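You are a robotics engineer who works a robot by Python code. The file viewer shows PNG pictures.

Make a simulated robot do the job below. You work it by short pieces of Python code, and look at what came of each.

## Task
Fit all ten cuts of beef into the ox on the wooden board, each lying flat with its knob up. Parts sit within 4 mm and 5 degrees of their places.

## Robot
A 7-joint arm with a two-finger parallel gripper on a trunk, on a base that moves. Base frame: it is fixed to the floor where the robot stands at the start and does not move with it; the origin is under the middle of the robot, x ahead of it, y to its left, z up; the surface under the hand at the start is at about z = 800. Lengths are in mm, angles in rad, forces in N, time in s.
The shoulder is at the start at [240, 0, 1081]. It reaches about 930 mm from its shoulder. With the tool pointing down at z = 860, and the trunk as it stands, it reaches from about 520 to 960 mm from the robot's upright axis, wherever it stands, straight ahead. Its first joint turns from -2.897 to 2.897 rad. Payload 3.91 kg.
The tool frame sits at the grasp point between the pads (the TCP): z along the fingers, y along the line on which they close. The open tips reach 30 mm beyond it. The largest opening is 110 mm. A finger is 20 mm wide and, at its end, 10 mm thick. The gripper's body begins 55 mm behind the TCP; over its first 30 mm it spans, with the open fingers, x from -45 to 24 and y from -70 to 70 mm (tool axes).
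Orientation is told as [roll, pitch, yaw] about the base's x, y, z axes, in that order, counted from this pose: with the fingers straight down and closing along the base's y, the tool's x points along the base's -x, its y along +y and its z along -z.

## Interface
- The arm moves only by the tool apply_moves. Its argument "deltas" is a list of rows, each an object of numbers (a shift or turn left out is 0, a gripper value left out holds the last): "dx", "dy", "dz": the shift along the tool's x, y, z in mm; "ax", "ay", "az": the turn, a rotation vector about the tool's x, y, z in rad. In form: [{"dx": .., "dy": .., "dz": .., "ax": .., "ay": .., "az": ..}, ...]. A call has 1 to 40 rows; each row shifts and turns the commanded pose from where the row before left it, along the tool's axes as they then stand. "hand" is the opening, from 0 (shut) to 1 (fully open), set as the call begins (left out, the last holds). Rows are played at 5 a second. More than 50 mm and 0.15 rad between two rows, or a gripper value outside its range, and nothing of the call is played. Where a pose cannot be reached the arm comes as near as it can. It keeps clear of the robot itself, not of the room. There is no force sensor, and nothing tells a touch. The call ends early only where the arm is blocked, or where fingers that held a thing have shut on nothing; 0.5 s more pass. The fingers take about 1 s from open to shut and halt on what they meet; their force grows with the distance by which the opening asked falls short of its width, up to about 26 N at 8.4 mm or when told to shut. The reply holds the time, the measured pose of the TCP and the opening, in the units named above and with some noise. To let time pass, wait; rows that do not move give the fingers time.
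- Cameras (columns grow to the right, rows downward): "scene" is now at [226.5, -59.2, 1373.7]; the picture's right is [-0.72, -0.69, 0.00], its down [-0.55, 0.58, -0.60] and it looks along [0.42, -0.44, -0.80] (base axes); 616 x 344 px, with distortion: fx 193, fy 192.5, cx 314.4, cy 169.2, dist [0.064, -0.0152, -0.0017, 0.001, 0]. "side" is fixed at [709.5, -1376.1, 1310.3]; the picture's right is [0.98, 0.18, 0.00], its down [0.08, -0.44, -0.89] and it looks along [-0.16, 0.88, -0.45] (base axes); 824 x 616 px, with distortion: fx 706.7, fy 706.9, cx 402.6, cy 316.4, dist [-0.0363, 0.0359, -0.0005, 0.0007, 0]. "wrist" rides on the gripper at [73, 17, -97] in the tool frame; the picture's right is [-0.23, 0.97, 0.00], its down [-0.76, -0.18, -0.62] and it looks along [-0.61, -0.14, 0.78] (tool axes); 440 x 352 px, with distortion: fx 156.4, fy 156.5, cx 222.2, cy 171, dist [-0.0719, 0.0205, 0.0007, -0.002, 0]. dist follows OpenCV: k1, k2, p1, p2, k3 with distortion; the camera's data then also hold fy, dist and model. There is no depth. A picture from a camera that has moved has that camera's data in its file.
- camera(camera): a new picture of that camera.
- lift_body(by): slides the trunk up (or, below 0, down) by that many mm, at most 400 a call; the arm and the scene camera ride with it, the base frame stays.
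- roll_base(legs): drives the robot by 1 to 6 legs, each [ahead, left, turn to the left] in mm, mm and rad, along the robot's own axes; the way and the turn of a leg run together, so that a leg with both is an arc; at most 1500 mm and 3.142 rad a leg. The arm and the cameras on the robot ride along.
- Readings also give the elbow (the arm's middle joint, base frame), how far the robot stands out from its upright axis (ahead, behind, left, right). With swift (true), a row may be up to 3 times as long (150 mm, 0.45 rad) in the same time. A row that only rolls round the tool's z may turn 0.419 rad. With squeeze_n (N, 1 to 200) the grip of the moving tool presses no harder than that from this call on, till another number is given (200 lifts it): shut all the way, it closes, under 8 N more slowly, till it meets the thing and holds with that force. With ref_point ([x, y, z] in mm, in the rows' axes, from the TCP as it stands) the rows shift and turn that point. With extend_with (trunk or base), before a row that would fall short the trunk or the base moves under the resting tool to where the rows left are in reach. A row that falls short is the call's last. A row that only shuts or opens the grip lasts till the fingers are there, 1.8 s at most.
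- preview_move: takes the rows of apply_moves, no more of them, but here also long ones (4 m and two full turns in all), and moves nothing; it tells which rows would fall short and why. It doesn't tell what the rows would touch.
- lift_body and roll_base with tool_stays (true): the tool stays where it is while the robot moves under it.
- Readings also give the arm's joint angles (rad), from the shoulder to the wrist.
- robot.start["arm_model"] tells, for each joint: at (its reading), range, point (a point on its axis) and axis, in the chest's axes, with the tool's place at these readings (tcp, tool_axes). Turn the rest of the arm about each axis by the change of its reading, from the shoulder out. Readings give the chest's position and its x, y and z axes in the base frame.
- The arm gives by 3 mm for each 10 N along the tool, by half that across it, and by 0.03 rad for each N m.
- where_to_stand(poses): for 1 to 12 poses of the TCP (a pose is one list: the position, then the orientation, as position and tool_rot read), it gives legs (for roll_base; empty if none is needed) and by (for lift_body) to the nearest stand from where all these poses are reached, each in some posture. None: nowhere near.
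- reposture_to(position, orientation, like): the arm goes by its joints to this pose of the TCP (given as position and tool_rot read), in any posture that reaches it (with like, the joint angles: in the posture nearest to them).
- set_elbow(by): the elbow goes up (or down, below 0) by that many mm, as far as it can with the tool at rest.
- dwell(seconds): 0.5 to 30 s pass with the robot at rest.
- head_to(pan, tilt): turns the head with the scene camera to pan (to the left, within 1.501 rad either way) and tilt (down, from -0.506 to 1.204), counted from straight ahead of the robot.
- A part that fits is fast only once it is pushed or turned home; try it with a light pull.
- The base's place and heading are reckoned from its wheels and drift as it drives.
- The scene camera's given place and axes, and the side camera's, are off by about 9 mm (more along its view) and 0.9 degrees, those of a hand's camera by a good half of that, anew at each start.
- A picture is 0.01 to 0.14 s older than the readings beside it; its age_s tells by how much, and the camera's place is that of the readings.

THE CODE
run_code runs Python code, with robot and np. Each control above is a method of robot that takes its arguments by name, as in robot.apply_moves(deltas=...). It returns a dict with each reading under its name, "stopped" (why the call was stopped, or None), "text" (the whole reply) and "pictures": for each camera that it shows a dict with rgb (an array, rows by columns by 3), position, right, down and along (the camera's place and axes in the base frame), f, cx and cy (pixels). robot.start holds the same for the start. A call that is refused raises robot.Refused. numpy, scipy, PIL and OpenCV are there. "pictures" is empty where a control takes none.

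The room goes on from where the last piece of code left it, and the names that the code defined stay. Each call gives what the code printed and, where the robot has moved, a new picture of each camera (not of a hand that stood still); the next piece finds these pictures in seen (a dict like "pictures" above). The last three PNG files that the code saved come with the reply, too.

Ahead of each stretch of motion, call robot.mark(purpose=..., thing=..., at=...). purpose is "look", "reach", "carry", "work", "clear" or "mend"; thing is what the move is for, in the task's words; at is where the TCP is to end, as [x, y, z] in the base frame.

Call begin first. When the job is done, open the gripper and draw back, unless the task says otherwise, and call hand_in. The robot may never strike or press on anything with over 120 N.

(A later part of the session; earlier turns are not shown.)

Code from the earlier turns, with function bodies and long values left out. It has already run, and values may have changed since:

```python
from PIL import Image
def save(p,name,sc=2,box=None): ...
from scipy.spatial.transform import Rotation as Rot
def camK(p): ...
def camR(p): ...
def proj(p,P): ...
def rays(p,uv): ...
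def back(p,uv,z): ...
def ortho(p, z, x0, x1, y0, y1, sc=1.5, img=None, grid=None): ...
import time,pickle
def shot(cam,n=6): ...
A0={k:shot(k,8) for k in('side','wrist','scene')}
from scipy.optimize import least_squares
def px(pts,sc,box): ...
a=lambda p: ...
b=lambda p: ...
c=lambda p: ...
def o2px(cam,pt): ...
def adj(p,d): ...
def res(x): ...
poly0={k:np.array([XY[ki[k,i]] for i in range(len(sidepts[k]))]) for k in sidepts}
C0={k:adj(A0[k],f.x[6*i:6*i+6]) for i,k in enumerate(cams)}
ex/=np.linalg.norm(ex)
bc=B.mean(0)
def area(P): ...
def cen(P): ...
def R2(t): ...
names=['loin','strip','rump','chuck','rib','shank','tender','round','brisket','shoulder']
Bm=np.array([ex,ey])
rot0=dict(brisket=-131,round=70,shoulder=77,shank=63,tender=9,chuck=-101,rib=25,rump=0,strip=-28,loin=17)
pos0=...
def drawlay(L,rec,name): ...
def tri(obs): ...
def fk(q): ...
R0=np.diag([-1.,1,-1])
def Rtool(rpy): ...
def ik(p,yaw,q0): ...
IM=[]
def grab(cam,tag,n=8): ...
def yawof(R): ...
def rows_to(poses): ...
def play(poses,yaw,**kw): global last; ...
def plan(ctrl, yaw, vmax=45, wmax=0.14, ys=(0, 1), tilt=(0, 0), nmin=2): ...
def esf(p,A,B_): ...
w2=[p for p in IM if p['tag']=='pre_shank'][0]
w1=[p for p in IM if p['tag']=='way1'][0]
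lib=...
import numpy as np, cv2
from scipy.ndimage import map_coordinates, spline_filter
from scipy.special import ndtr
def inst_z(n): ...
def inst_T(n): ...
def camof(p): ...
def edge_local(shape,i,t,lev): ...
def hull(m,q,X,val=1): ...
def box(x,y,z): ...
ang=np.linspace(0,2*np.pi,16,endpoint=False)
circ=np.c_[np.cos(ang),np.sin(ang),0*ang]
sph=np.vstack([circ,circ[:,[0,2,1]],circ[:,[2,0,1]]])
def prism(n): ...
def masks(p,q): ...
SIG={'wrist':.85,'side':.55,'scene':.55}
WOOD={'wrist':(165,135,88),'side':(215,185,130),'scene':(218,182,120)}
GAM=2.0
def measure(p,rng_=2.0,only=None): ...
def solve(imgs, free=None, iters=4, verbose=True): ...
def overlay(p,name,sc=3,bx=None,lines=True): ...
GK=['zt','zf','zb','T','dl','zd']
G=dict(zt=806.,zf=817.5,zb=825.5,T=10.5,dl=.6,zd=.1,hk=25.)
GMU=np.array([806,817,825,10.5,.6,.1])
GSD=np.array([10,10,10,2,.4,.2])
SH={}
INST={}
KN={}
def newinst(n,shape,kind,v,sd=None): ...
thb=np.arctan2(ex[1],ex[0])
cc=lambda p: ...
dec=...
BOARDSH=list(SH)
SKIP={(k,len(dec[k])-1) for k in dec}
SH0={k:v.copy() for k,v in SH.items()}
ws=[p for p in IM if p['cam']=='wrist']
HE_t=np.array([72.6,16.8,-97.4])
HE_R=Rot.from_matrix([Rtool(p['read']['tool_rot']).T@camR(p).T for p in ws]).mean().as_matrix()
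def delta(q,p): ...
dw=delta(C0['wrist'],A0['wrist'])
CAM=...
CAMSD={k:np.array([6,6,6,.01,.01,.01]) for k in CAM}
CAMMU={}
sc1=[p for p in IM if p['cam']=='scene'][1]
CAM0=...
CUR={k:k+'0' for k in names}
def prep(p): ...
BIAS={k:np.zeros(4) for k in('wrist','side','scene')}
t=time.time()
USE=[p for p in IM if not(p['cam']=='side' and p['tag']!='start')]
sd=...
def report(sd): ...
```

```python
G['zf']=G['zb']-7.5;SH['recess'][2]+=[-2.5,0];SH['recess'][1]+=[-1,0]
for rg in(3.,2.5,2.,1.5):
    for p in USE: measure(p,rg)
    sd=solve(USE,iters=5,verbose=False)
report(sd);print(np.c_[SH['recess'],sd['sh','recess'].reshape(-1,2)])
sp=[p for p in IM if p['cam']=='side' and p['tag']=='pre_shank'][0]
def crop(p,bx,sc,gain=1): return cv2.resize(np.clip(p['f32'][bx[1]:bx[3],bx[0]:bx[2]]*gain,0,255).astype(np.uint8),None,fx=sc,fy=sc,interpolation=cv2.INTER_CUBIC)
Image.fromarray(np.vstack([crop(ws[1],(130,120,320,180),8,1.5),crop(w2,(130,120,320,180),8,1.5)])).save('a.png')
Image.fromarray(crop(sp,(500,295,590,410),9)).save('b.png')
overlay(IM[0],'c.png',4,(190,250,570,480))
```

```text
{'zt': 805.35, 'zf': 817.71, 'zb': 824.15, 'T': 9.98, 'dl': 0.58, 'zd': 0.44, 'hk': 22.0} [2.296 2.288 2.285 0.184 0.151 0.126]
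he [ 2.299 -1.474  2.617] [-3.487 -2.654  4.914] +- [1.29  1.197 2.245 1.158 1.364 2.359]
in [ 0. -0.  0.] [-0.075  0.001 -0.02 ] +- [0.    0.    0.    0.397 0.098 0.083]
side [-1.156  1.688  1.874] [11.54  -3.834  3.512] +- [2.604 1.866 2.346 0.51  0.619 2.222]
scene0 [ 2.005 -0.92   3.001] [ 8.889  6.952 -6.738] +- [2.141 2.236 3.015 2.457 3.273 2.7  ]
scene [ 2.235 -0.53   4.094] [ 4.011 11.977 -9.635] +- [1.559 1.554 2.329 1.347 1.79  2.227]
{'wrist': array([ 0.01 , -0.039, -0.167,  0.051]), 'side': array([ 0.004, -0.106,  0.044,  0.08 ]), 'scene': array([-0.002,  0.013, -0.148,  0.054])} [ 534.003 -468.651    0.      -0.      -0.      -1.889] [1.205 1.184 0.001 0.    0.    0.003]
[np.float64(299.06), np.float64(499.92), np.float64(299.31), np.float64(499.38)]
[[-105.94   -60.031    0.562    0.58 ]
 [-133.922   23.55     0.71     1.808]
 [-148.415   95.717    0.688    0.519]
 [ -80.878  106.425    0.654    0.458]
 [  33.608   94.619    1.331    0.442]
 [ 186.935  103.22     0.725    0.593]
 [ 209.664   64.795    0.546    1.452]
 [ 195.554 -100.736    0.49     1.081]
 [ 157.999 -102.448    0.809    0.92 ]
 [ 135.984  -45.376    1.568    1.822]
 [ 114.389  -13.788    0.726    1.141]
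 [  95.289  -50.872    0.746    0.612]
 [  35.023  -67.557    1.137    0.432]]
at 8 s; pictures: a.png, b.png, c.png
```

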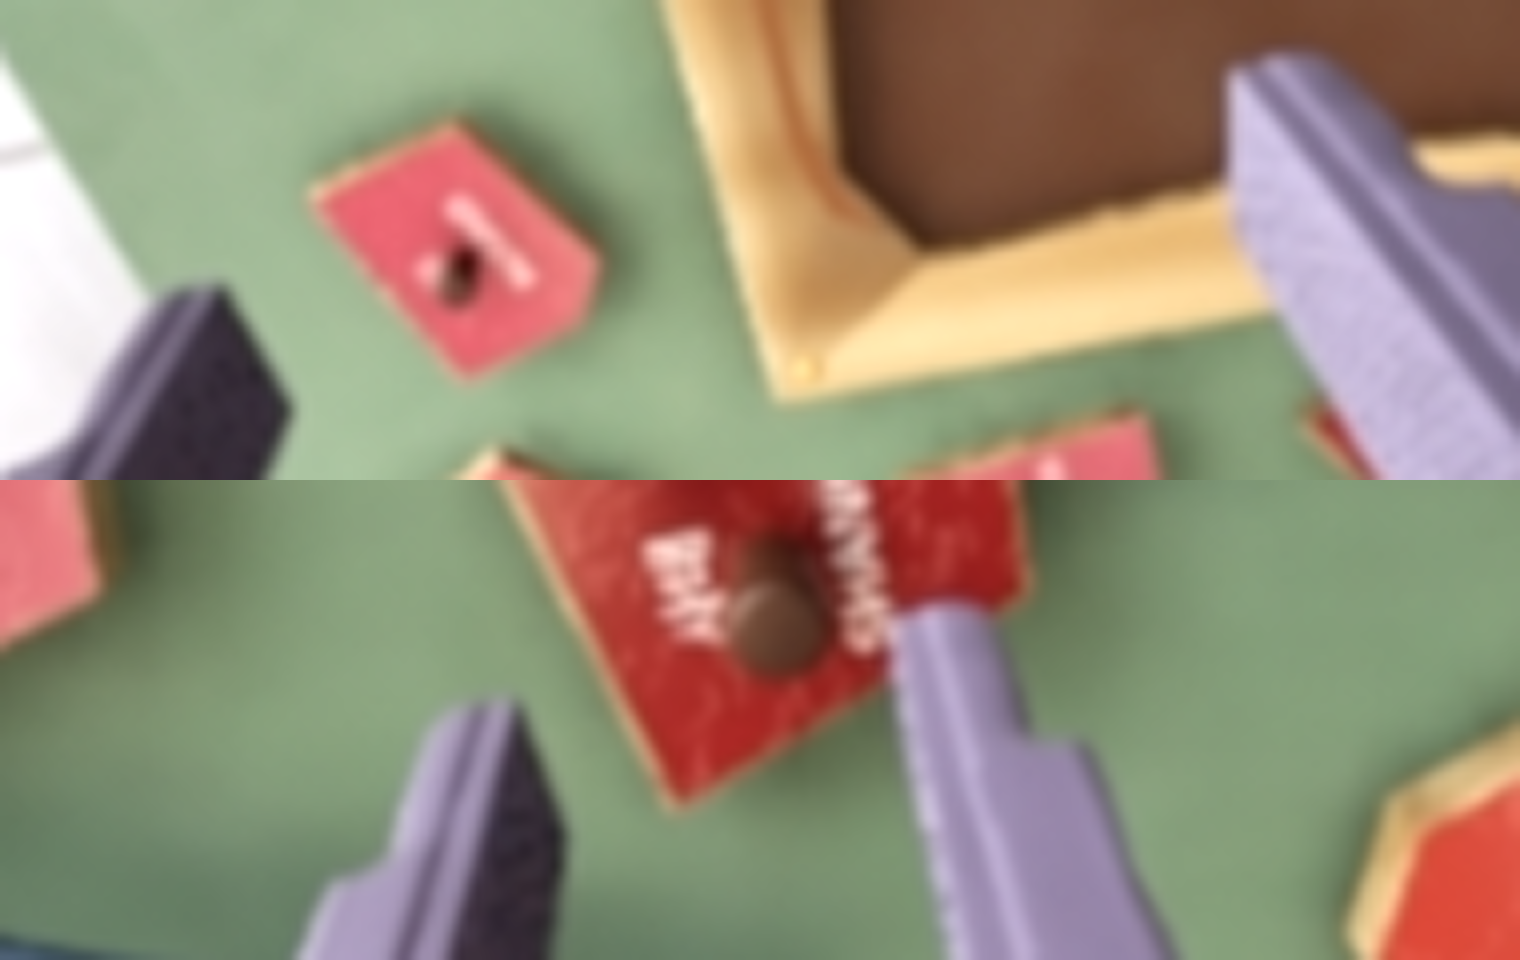

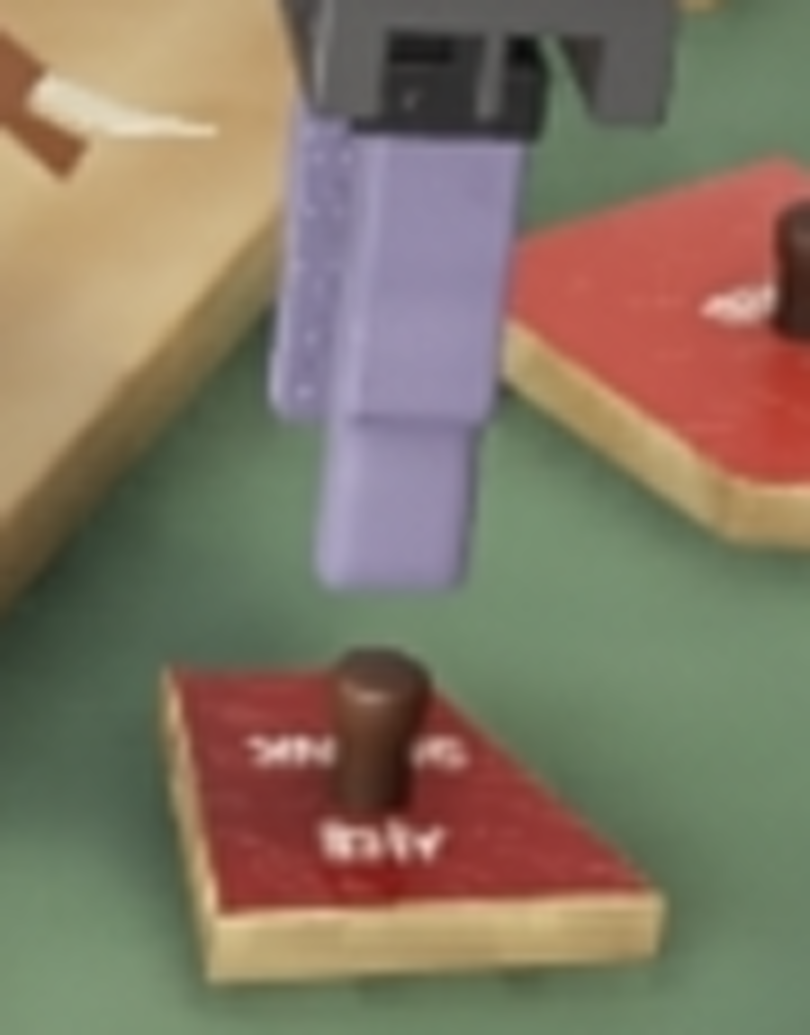

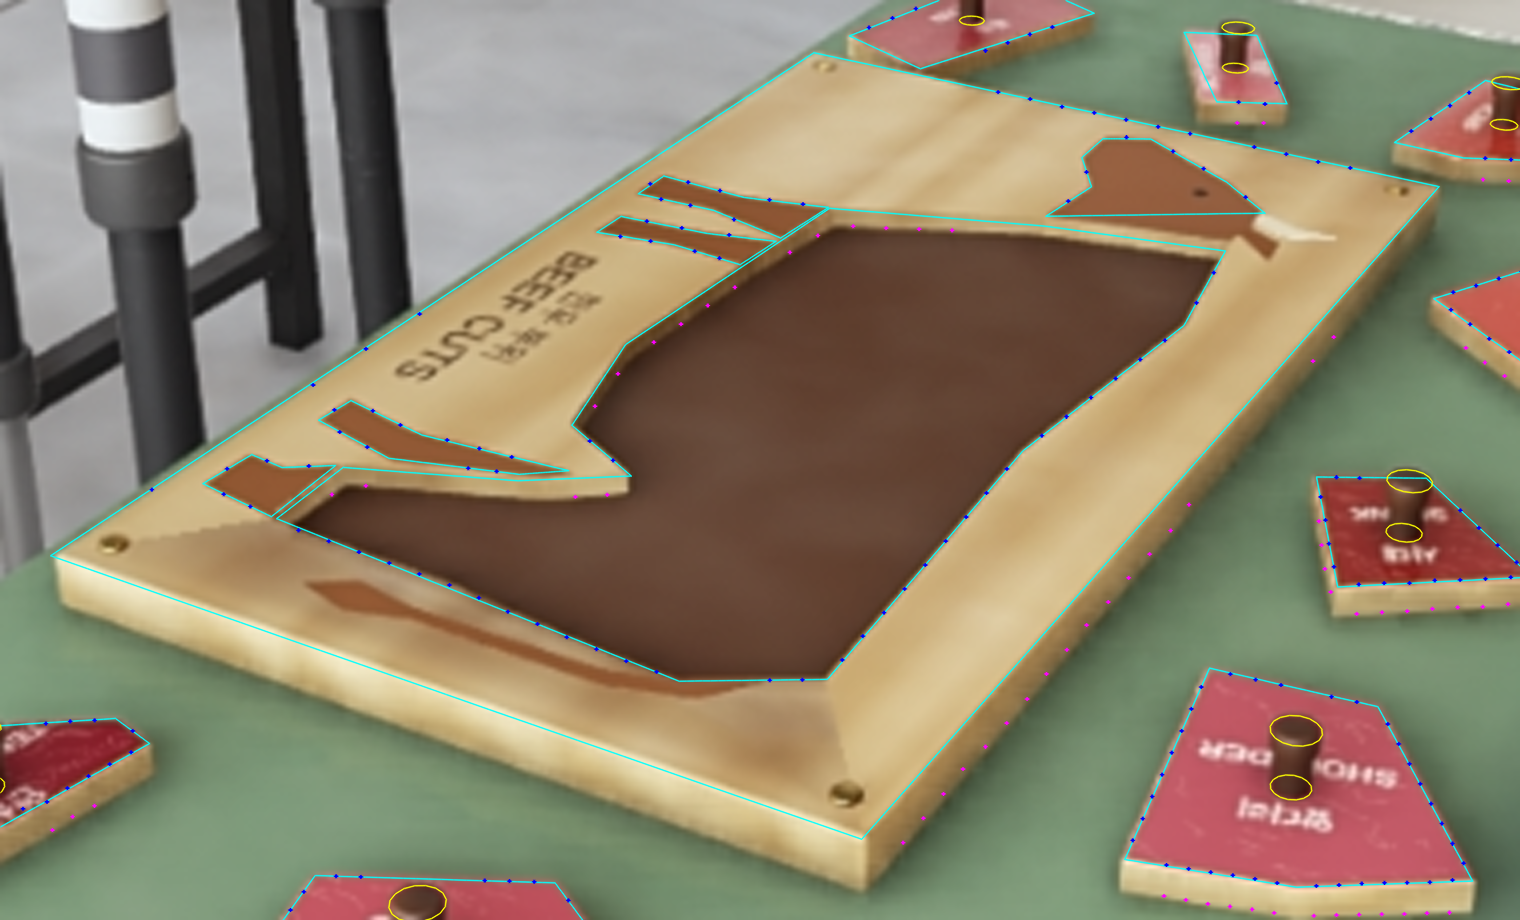

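```python
def edgeres(shape,imgs):
    for p in imgs:
        for (n,sh),a in p['obs'].items():
            if sh==shape:
                r=p['res'][n,sh];print(p['cam'][:2],p['tag'],' '.join('%d%s:%.2f(%d)'%(i,'tb'[l],r[(a[:,0]==i)&(a[:,2]==l)].mean(),((a[:,0]==i)&(a[:,2]==l)).sum()) for i in range(len(SH[shape])) for l in(0,1) if ((a[:,0]==i)&(a[:,2]==l)).any()))
edgeres('recess',USE);edgeres('board',USE)
def bortho(p,z,x0,x1,y0,y1,sc,gain=1):
    R,t=inst_T('board');X,Y=np.meshgrid(x0+np.arange(int((x1-x0)*sc))/sc,y1-np.arange(int((y1-y0)*sc))/sc)
    P=np.stack([X,Y,np.full_like(X,z-t[2])],-1)@R.T+t;uv=proj(camof(p),P).astype(np.float32)
    return np.clip(cv2.remap(p['f32'],uv[...,0],uv[...,1],cv2.INTER_CUBIC)*gain,0,255).astype(np.uint8)
def bline(o,P,x0,y1,sc,col=(0,255,255)): cv2.polylines(o,[np.int32(np.c_[P[:,0]-x0,y1-P[:,1]]*sc*8)],True,col,1,cv2.LINE_AA,3)
tl=[]
for p in (IM[0],ws[0],w1,IM[2],IM[-1]):
    o=bortho(p,G['zb'],-170,-95,-80,120,4.5,1.4 if p['cam']=='wrist' else 1);bline(o,SH['recess'],-170,120,4.5);tl.append(o)
Image.fromarray(np.hstack(tl)).save('a.png')
Image.fromarray(np.vstack([crop(IM[0],(235,325,375,395),11),crop(IM[0],(375,290,515,330),11)])).save('b.png')
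```

```text
si start 0b:0.10(4) 2t:0.07(2) 3t:-0.01(6) 4t:-0.06(9) 5t:0.07(2) 6t:0.00(13) 7b:-0.15(1) 8b:-0.06(1) 9b:-0.39(2) 10t:0.07(2) 11b:-0.00(2) 12b:-0.35(6)
wr start 0t:0.64(3) 2b:0.65(1) 3b:0.44(1) 4b:0.31(6) 5b:0.78(2) 6b:0.42(9) 7t:0.04(2) 8t:0.04(1) 9t:-0.08(1) 11t:-0.08(2) 12t:-0.02(5)
sc start 0t:0.64(2) 2b:0.01(2) 3b:0.20(3) 4b:0.19(3)
wr stand 0b:0.32(2) 2b:0.30(3) 3b:0.27(2) 4b:0.32(4) 5b:-0.19(1) 6t:-0.37(8) 8b:0.33(1) 9b:0.16(1) 10t:-0.13(2) 11t:-0.05(3) 12t:-0.01(6)
sc stand 3b:0.22(1) 4b:0.44(5) 5b:-0.07(1) 6b:-0.29(6) 7t:0.02(1) 9t:0.09(1) 10t:-0.01(1) 11t:-0.01(2)
wr way1 0b:-0.60(4) 1b:-0.07(7) 2b:0.28(5) 3b:0.17(8) 4b:-0.01(12) 5b:-0.08(3) 6b:-0.05(8)
wr pre_shank 2t:-0.02(8) 3t:-0.03(6)
sc pre_shank 0b:1.01(1) 2b:0.09(2) 3b:0.19(3) 4b:0.46(5) 5b:-0.02(1) 6b:-0.29(6) 7t:0.02(1) 9t:0.09(1) 10t:-0.01(1) 11t:-0.01(2) 12t:-0.00(4)
si start 0t:0.21(4) 1t:-0.03(11) 2b:0.68(17)
wr start 0b:-0.03(29) 1t:-0.01(13) 2t:-0.01(9) 3t:0.17(1)
sc start 1b:0.15(6) 2t:0.01(4)
wr stand 0t:0.01(20) 1t:0.04(7) 2t:0.04(13) 3t:-0.20(11)
sc stand 0b:-0.03(9) 1t:0.07(1) 2t:-0.04(8) 3t:-0.01(8)
wr way1 1t:-0.03(5) 2t:0.01(30) 3t:0.13(6)
wr pre_shank 2t:-0.03(48)
sc pre_shank 0b:-0.03(12) 2t:-0.02(14) 3t:-0.01(5)
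at 8 s; pictures: a.png, b.png
```

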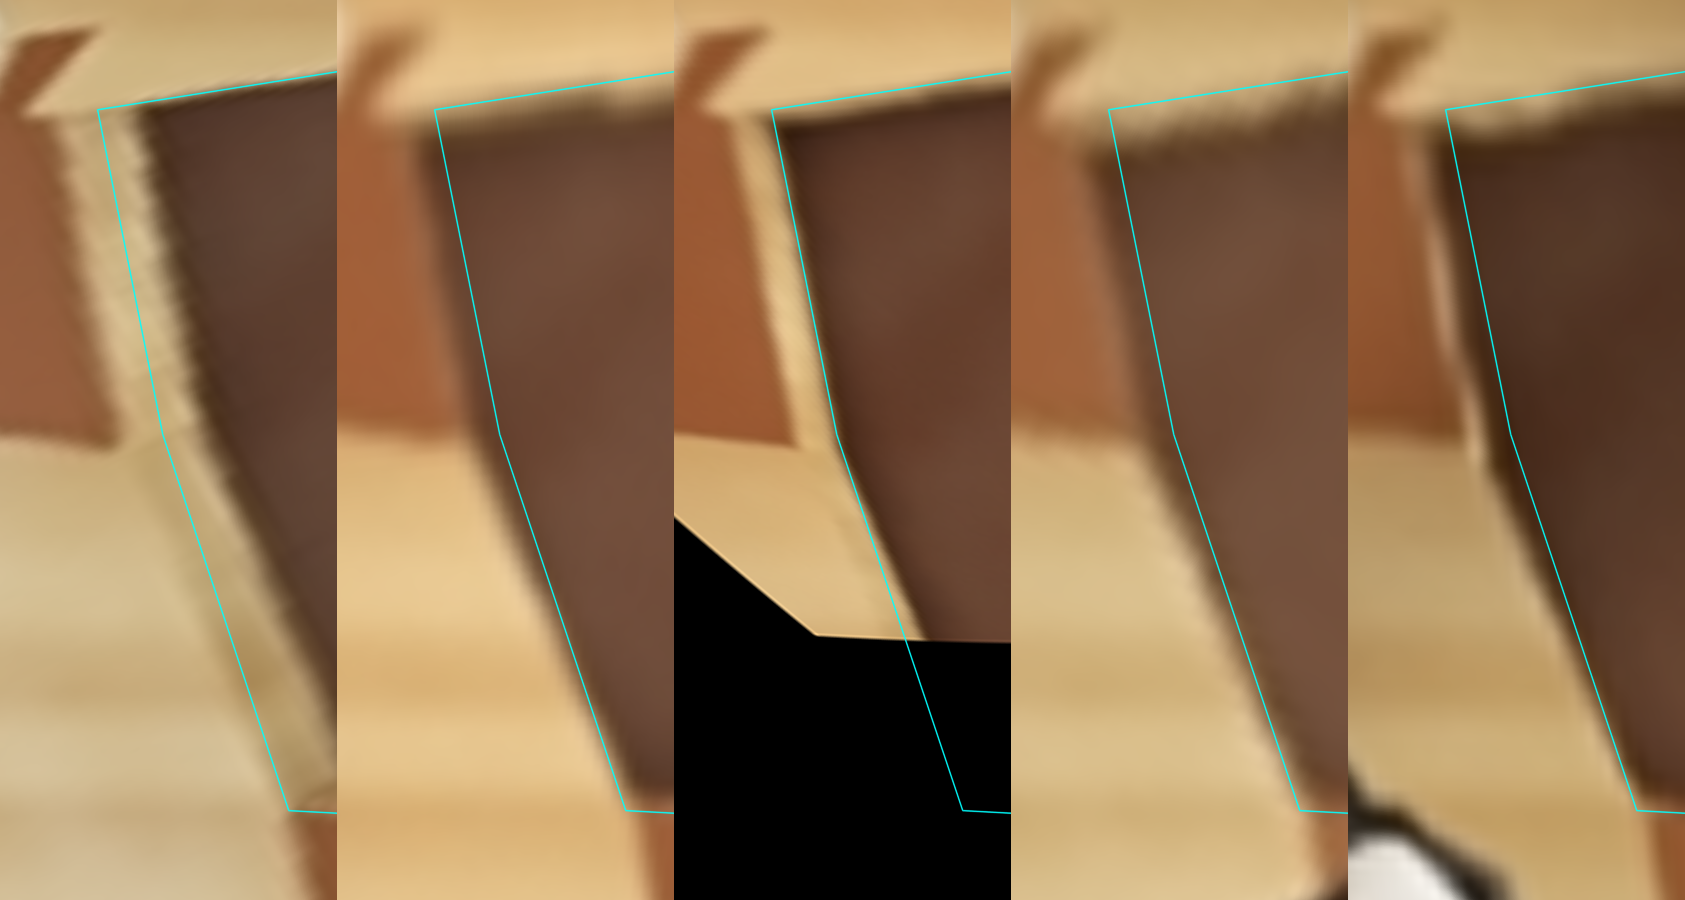

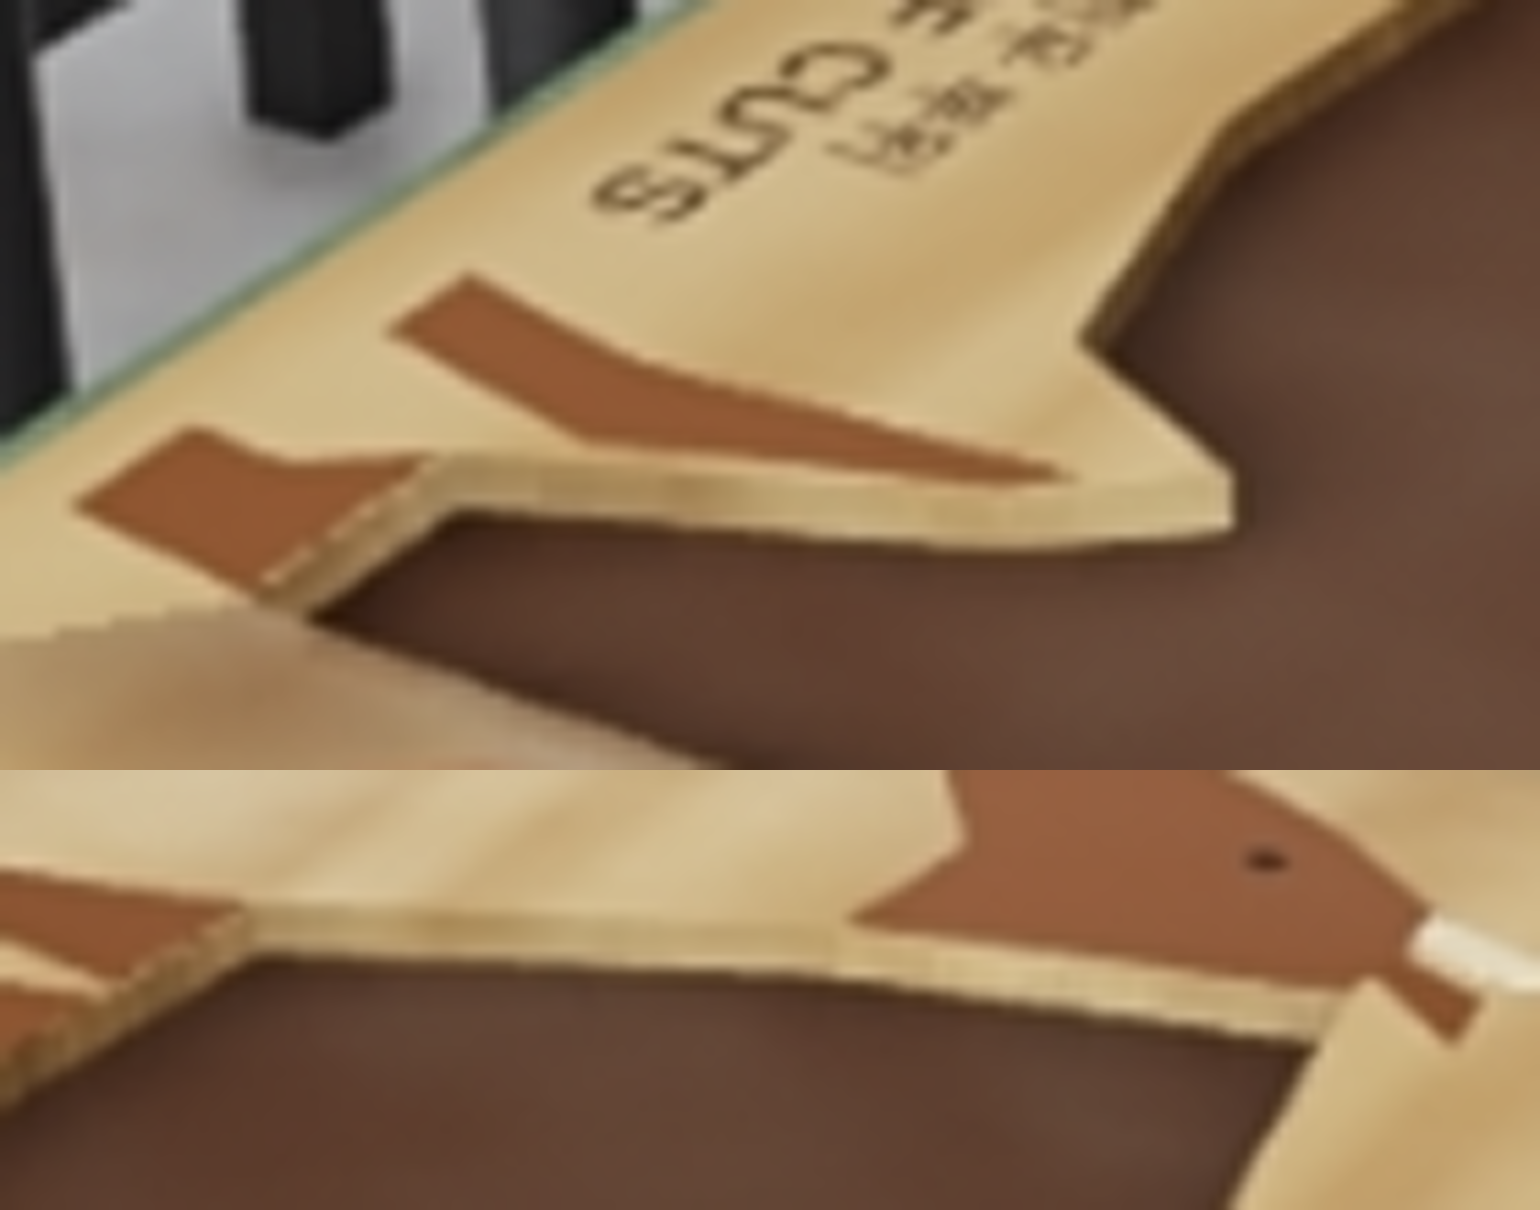

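```python
lib=open('lib.py').read()
lib=lib.replace("""                if w>25: continue
""","""                if w>25: continue
                lv=0
                if not piece and w>3.2*sg: U[j]=U[j]+w*Nn[j];U[j]=proj(q,edge_local(shape,i,ts[j:j+1],1)@R.T+t0)[0];wv=w;w=0;lv=1
""").replace("ss=np.arange(-ext,w+ext+.01,.5);","ss=np.arange(-min(ext,max(wv-1.2*sg,2.2*sg)) if lv else -ext,w+ext+.01,.5);")
lib=lib.replace("if w==0: out.append((n,shape,i,ts[j],0,*(U[j]+s0c*Nn[j]),*Nn[j],sd,ty))","if w==0: out.append((n,shape,i,ts[j],lv,*(U[j]+s0c*Nn[j]),*Nn[j],sd*(1+.5*lv),ty))").replace("sd*(1.5 if two else 2),ty))","np.hypot(sd,.35*w),ty))")
lib=lib.replace("good=isw(ci) and co[1]>co[0]*.98","good=isw(ci) and co[1]>co[0]*.98;con=con*1.5")
lib=lib.replace("        dx=-np.linalg.solve(Hs,gr)","""        for fn,ks in EXTRA:
            ks=[k for k in ks if k in off]
            if not ks: continue
            r=fn();cols=[]
            for k in ks:
                v=blocks[k][0].reshape(-1)
                for c in range(v.size): v[c]+=1e-5;cols.append((fn()-r)*1e5);v[c]-=1e-5
            Jm=np.array(cols).T;ix=np.concatenate([off[k]+np.arange(blocks[k][0].size) for k in ks]);Hs[np.ix_(ix,ix)]+=Jm.T@Jm;gr[ix]+=Jm.T@r
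        dx=-np.linalg.solve(Hs,gr)""")
open('lib.py','w').write(lib);exec(lib)
fp=lambda p,dy=0:px([(p[0],p[1]-dy)],8,(130,120))[0]
tips=[(-1,110.1,1,fp((221,282))),(-1,110.1,-1,fp((296,410))),(1,110.1,1,fp((1230,68))),(1,110.1,-1,fp((1230,218))),(-1,39.4,1,fp((519,696),480)),(-1,39.4,-1,fp((570,826),480)),(1,39.4,1,fp((892,614),480))]
CAM['fing']=np.array([1.5,9.5,30.,0,0,0]);CAMMU['fing']=CAM['fing'].copy();CAMSD['fing']=np.array([2,1,.5,1,1,1.])
def tipres():
    q=camof(w2);f=CAM['fing']
    return np.concatenate([(proj(q,np.array([[sx*f[1],sg*(w/2+f[0]),f[2]]])@q['Rw'].T+q['tcp'])[0]-uv)/.5 for sg,w,sx,uv in tips])
def sidetip():
    q=camof(w2);qs=camof(sp);f=CAM['fing'];T=lambda X:proj(qs,np.array([X])@q['Rw'].T+q['tcp'])[0]
    a=T([0,-(19.7+f[0]+9),30])-px([(393,591)],9,(500,295))[0];b=T([10,19.7+f[0],30])-px([(280,419)],9,(500,295))[0]
    return np.r_[a/.7,b/.7]
print(tipres()*.5,sidetip()*.7)
EXTRA=[(tipres,[('cam','he'),('cam','fing')]),(sidetip,[('cam','side'),('cam','fing'),('img','pre_shank')])]
G['zf']=G['zb']-7.7;SH['recess'][:]=SH0['recess'];SH['recess'][2]+=[.5,0]
SH['strip'][:]=SH0['strip']
for rg in(2.,2.,1.5,1.2):
    for p in USE: measure(p,rg)
    sd=solve(USE,iters=5,verbose=rg<1.3)
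report(sd);print(np.c_[SH['recess'],sd['sh','recess'].reshape(-1,2)]);print(tipres()*.5,sidetip()*.7)
edgeres('recess',USE);edgeres('board',USE)
for p in ws: print(p['tag'],p['d'][:3],p['d'][3:]*1000)
overlay(w2,'a.png',8,(150,85,300,200));overlay(IM[0],'c.png',4,(190,250,570,480))
```

```text
[ 6.946  0.317  5.953 -0.471  2.87   0.978  2.686  1.029  4.962  0.764  4.747  0.888  4.419  1.144] [2.227 2.155 1.548 1.783]
{'si:start': (425, 0.19), 'wr:start': (173, 0.09), 'sc:start': (62, 0.13), 'wr:stand': (180, 0.12), 'sc:stand': (111, 0.1), 'wr:way1': (201, 0.13), 'wr:pre_shank': (205, 0.1), 'sc:pre_shank': (121, 0.14)}
{'zt': 802.18, 'zf': 813.58, 'zb': 820.24, 'T': 9.34, 'dl': 0.89, 'zd': 0.38, 'hk': 22.0} [0.702 0.703 0.695 0.144 0.119 0.117]
he [-1.504  1.626  6.674] [-3.582 -2.689  0.797] +- [0.397 0.277 0.577 1.12  1.324 1.903]
in [ 0. -0.  0.] [-0.039 -0.012 -0.048] +- [0.    0.    0.    0.396 0.098 0.082]
side [ 5.191  5.555 -2.364] [11.649 -4.152  7.483] +- [1.631 1.125 0.952 0.46  0.559 1.816]
scene0 [ 4.287  1.293 -2.019] [ 7.427  6.938 -3.603] +- [1.989 1.982 2.313 2.285 3.127 2.361]
scene [ 5.221  1.104 -0.45 ] [ 3.507 11.65  -5.403] +- [1.202 1.154 1.019 1.229 1.652 1.841]
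fing [ 1.308  9.362 30.139] [0. 0. 0.] +- [   0.253    0.196    0.453 1000.    1000.    1000.   ]
{'wrist': array([-0.019,  0.012, -0.126,  0.027]), 'side': array([-0.029, -0.05 ,  0.067,  0.093]), 'scene': array([-0.01 ,  0.072, -0.099,  0.049])} [ 537.238 -465.569    0.      -0.      -0.      -1.883] [0.625 0.558 0.001 0.    0.    0.003]
[np.float64(298.7), np.float64(499.03), np.float64(298.76), np.float64(498.7)]
[[-103.886  -59.894    0.544    0.564]
 [-140.008   21.491    0.645    1.296]
 [-154.225   94.757    0.623    0.515]
 [ -80.07   106.432    0.646    0.447]
 [  33.858   94.5      1.4      0.439]
 [ 187.738  102.672    0.753    0.592]
 [ 209.973   64.4      0.555    1.636]
 [ 195.924 -100.873    0.483    1.027]
 [ 157.661 -102.692    0.722    0.895]
 [ 136.03   -44.989    1.055    1.698]
 [ 114.658  -14.375    0.613    0.927]
 [  95.572  -50.752    0.782    0.625]
 [  35.274  -67.464    1.19     0.432]]
[ 0.674 -0.183  0.183 -0.668  0.121 -0.072  0.07   0.466 -0.333  0.083 -0.12   0.572  0.198  0.304] [-0.084  0.632 -0.565  0.318]
si start 0b:-0.13(6) 1b:-0.14(5) 2t:0.14(2) 3t:-0.02(6) 4t:-0.07(9) 5t:0.04(2) 6t:0.03(13) 7b:0.21(2) 8b:0.01(5) 9b:-0.31(3) 10t:0.15(2) 12b:-0.10(7)
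wr start 0t:0.03(4) 2b:0.58(2) 4b:0.49(6) 5b:0.50(1) 6b:0.39(9) 7t:-0.01(2) 8t:-0.07(1) 9t:0.19(2) 11t:-0.08(2) 12t:-0.03(5)
sc start 0t:0.08(2) 2b:0.16(2) 3b:0.33(3) 4b:0.32(3)
wr stand 0b:-0.07(4) 2b:0.47(3) 3b:0.41(2) 4b:0.51(4) 5b:-0.20(1) 6t:-0.44(8) 8b:0.23(1) 9t:0.11(1) 10t:-0.19(2) 11t:-0.04(3) 12t:-0.05(6)
sc stand 3b:0.39(1) 4b:0.62(5) 5b:-0.01(1) 6b:-0.29(6) 7t:0.01(1) 9t:0.05(1) 10t:-0.04(1) 11t:-0.01(2)
wr way1 0b:-0.01(6) 1b:0.02(7) 2b:0.51(5) 3b:0.34(8) 4b:0.17(12) 5b:0.00(3) 6b:0.09(8)
wr pre_shank 2t:-0.02(8) 3t:-0.02(6)
sc pre_shank 0t:0.19(1) 2b:0.27(2) 3b:0.35(3) 4b:0.62(5) 5b:0.07(1) 6b:-0.28(6) 7t:0.01(1) 9t:0.05(1) 10t:-0.04(1) 11t:-0.01(2) 12t:-0.03(4)
si start 0t:0.26(9) 1t:-0.04(11) 2b:0.23(23) 3b:0.17(26)
wr start 0b:-0.03(29) 1t:-0.01(13) 2t:-0.01(10) 3t:-0.20(7)
sc start 1b:0.12(6) 2t:0.01(6)
wr stand 0t:0.01(20) 1t:0.03(7) 2t:0.05(12) 3t:-0.29(15)
sc stand 0b:-0.05(9) 1t:0.10(1) 2t:-0.03(8) 3t:-0.04(11)
wr way1 1t:-0.00(5) 2t:0.02(29) 3t:-0.03(16)
wr pre_shank 2t:-0.02(46)
sc pre_shank 0b:-0.06(12) 2t:-0.01(15) 3t:-0.08(11)
start [ 0.148  1.648 -0.891] [ 0.83  -0.093  2.381]
stand [-0.186 -0.192  0.166] [-0.842 -0.222  0.287]
way1 [ 0.301 -0.15   0.024] [-0.298  0.504  0.518]
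pre_shank [-0.956 -0.489  0.222] [-0.616 -0.151 -0.482]
at 8 s; pictures: a.png, c.png
```

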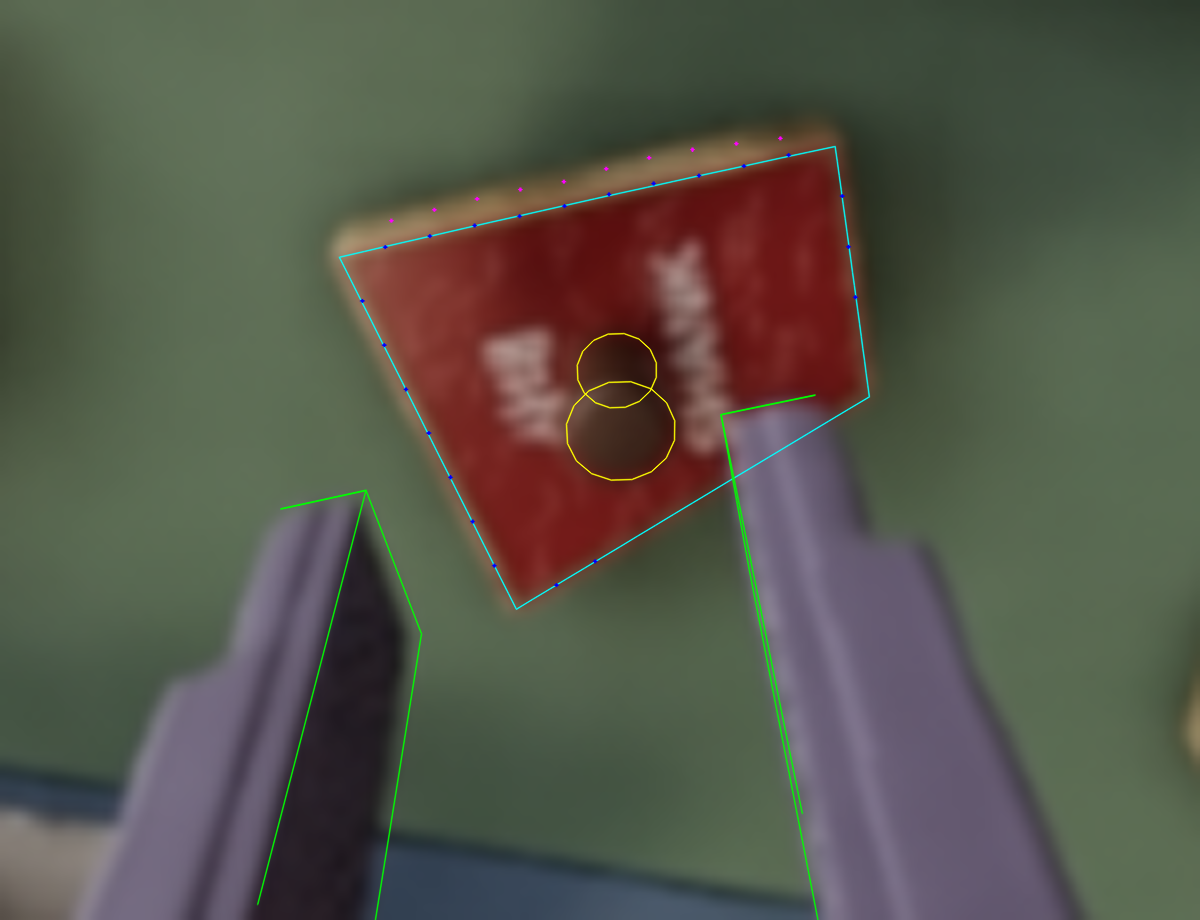

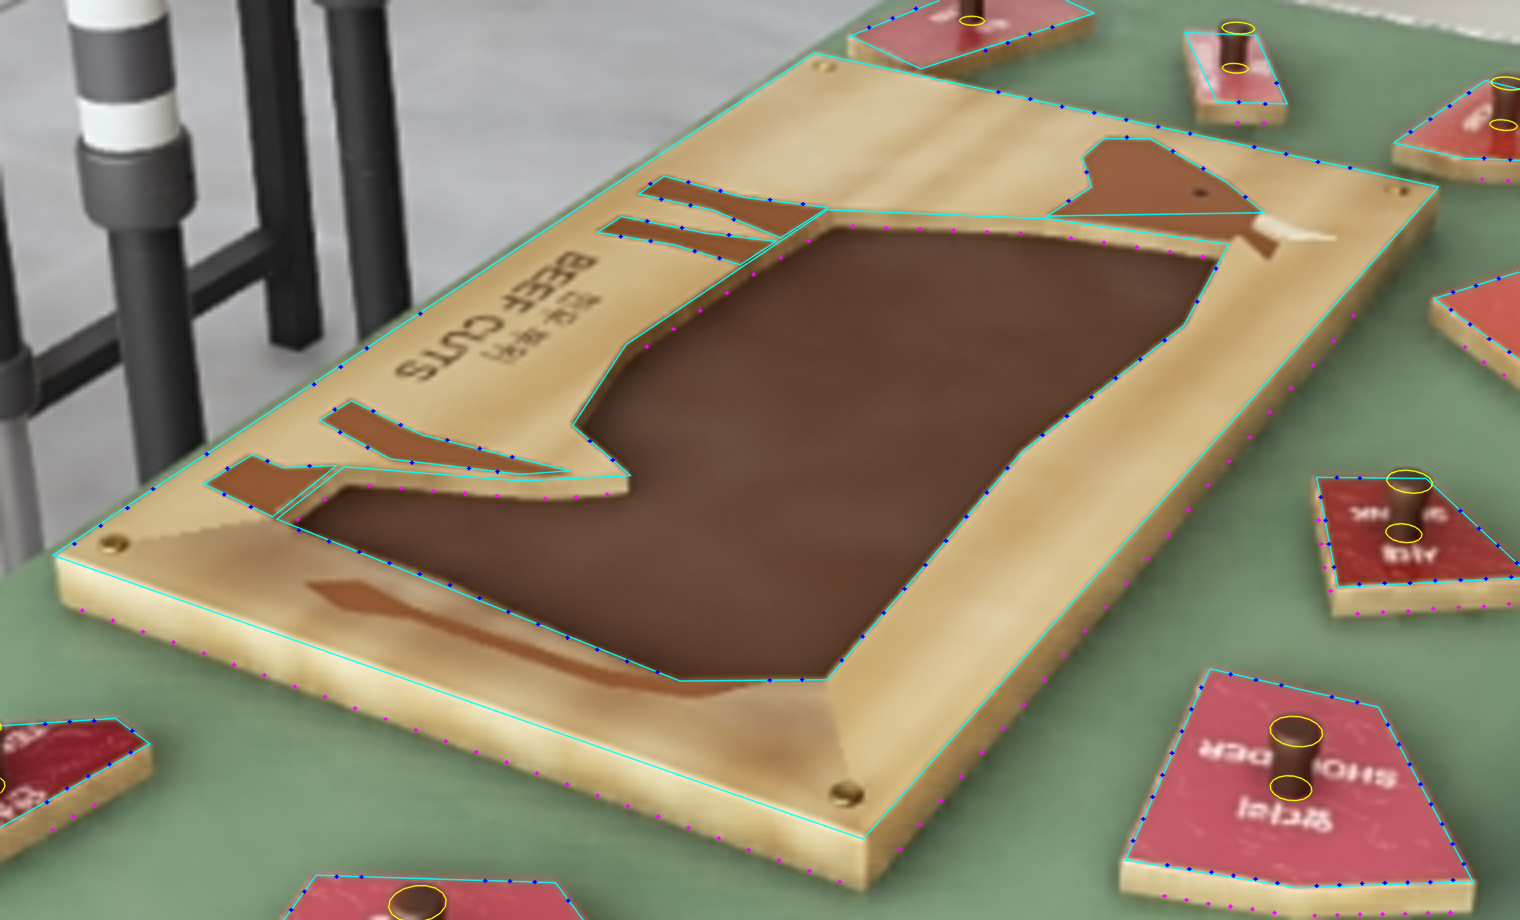

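```python
ADJ=[('chuck',0,'recess',2),('chuck',3,'recess',1),('chuck',1,'loin',1),('chuck',2,'shoulder',2),('loin',2,'recess',3),('loin',0,'shoulder',3),('loin',0,'rib',2),('loin',3,'strip',0),('loin',3,'tender',2),
('strip',1,'recess',4),('strip',2,'rump',1),('strip',3,'tender',3),('rump',2,'recess',4),('rump',3,'recess',5),('rump',4,'recess',6),('rump',0,'round',4),('rump',1,'tender',4),('tender',4,'round',3),('tender',0,'brisket',0),('tender',1,'rib',3),
('round',0,'recess',6),('round',1,'shank',2),('round',2,'recess',9),('round',3,'brisket',1),('shank',0,'recess',7),('shank',1,'recess',8),('shank',3,'recess',6),('brisket',2,'recess',10),('brisket',3,'recess',11),('brisket',4,'rib',4),
('rib',0,'recess',12),('rib',1,'shoulder',4),('shoulder',0,'recess',12),('shoulder',1,'recess',0)]
def placed(k,v): return SH[k]@R2(v[2]).T+v[:2]
def gaps(L):
    out=[]
    for a_,i,b_,j in ADJ:
        P=placed(a_,L[a_]);Q=SH['recess'] if b_=='recess' else placed(b_,L[b_])
        A,B=P[i],P[(i+1)%len(P)];C,D=Q[j],Q[(j+1)%len(Q)];l=np.linalg.norm(B-A);t=(B-A)/l;n=np.array([-t[1],t[0]])
        sc_,sd_=(C-A)@t,(D-A)@t;lo=max(0,min(sc_,sd_));hi=min(l,max(sc_,sd_))
        f=lambda s_:((C-A)+(D-C)*(s_-sc_)/(sd_-sc_))@n
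        out.append((f(lo),f(hi),max(hi-lo,0)))
    return np.array(out)
isw=np.array([a[2]=='recess' for a in ADJ])
NOM={k:np.r_[pos0[k],0.] for k in names}
def layout(verbose=True):
    global NOM,GP
    def r(x):
        g=gaps(dict(zip(names,x[2:].reshape(-1,3))));e=g[:,:2]-np.where(isw,x[0],x[1])[:,None];w=np.sqrt(g[:,2]/60)
        return np.r_[e.mean(1)*w,(e[:,0]-e[:,1])*w*.29]
    f=least_squares(r,np.r_[2,2,np.concatenate([NOM[k] for k in names])],loss='soft_l1',f_scale=.3)
    NOM=dict(zip(names,f.x[2:].reshape(-1,3)));GP=f.x[:2];print('paint gaps wall, piece',GP,'rms',f.fun.std())
    if verbose:
        for a_,g in zip(ADJ,gaps(NOM)): print(a_,np.round(g,1))
layout()
for k in names: print(k,NOM[k],cen(SH[k]))
drawlay({k:placed(k,NOM[k]) for k in names},SH['recess'],'lay.png')
```

```text
paint gaps wall, piece [1.072 2.89 ] rms 0.4144155245249667
('chuck', 0, 'recess', 2) [ 1.3  1.1 73.8]
('chuck', 3, 'recess', 1) [ 1.9 -0.4 72. ]
('chuck', 1, 'loin', 1) [ 2.1  2.1 67.3]
('chuck', 2, 'shoulder', 2) [ 3.   3.6 48.3]
('loin', 2, 'recess', 3) [  1.2   0.7 112.6]
('loin', 0, 'shoulder', 3) [ 3.1  2.8 46.7]
('loin', 0, 'rib', 2) [ 2.8  2.  67.3]
('loin', 3, 'strip', 0) [ 2.   2.9 33.9]
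('loin', 3, 'tender', 2) [ 1.7  3.1 16.1]
('strip', 1, 'recess', 4) [ 1.1  1.9 83.8]
('strip', 2, 'rump', 1) [ 2.4  2.4 31.5]
('strip', 3, 'tender', 3) [ 4.6  1.9 83.5]
('rump', 2, 'recess', 4) [ 0.1  1.6 66.6]
('rump', 3, 'recess', 5) [ 0.7  1.7 40.8]
('rump', 4, 'recess', 6) [ 2.5 -1.2 30.6]
('rump', 0, 'round', 4) [ 2.9  2.7 88.7]
('rump', 1, 'tender', 4) [ 2.7  4.  20.1]
('tender', 4, 'round', 3) [ 2.9  1.9 15.7]
('tender', 0, 'brisket', 0) [ 5.   1.1 59.2]
('tender', 1, 'rib', 3) [ 5.4  1.8 29.7]
('round', 0, 'recess', 6) [-0.   2.6 60.7]
('round', 1, 'shank', 2) [ 2.8  2.2 64.8]
('round', 2, 'recess', 9) [ 2.4  0.8 27.4]
('round', 3, 'brisket', 1) [ 3.   3.3 30.8]
('shank', 0, 'recess', 7) [-1.3  0.6 37.4]
('shank', 1, 'recess', 8) [ 1.1  1.  61.3]
('shank', 3, 'recess', 6) [ 2.5 -0.5 68.8]
('brisket', 2, 'recess', 10) [ 1.3  0.8 39.8]
('brisket', 3, 'recess', 11) [ 1.4  1.2 59.6]
('brisket', 4, 'rib', 4) [ 3.2  2.8 82.1]
('rib', 0, 'recess', 12) [ 1.5  0.4 82.4]
('rib', 1, 'shoulder', 4) [ 3.3  3.  99.4]
('shoulder', 0, 'recess', 12) [-0.4  2.9 52.8]
('shoulder', 1, 'recess', 0) [ 1.5  1.  84.1]
loin [-29.408  69.754  -0.029] [-0.459  0.087]
strip [76.655 78.649  0.042] [-1.471  0.313]
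rump [162.968  66.709   0.062] [-0.59   0.384]
chuck [-117.544   67.101   -0.089] [0.1   0.449]
rib [ -0.698 -13.416   0.046] [-0.565  0.276]
shank [172.261 -65.825  -0.029] [-0.153  0.001]
tender [75.649 40.178  0.078] [-0.282  0.182]
round [159.916   1.67   -0.004] [-0.138 -0.046]
brisket [ 75.309 -19.453   0.001] [0.459 0.01 ]
shoulder [-83.587  -9.223  -0.002] [-0.19   0.078]
at 8 s; pictures: lay.png
```

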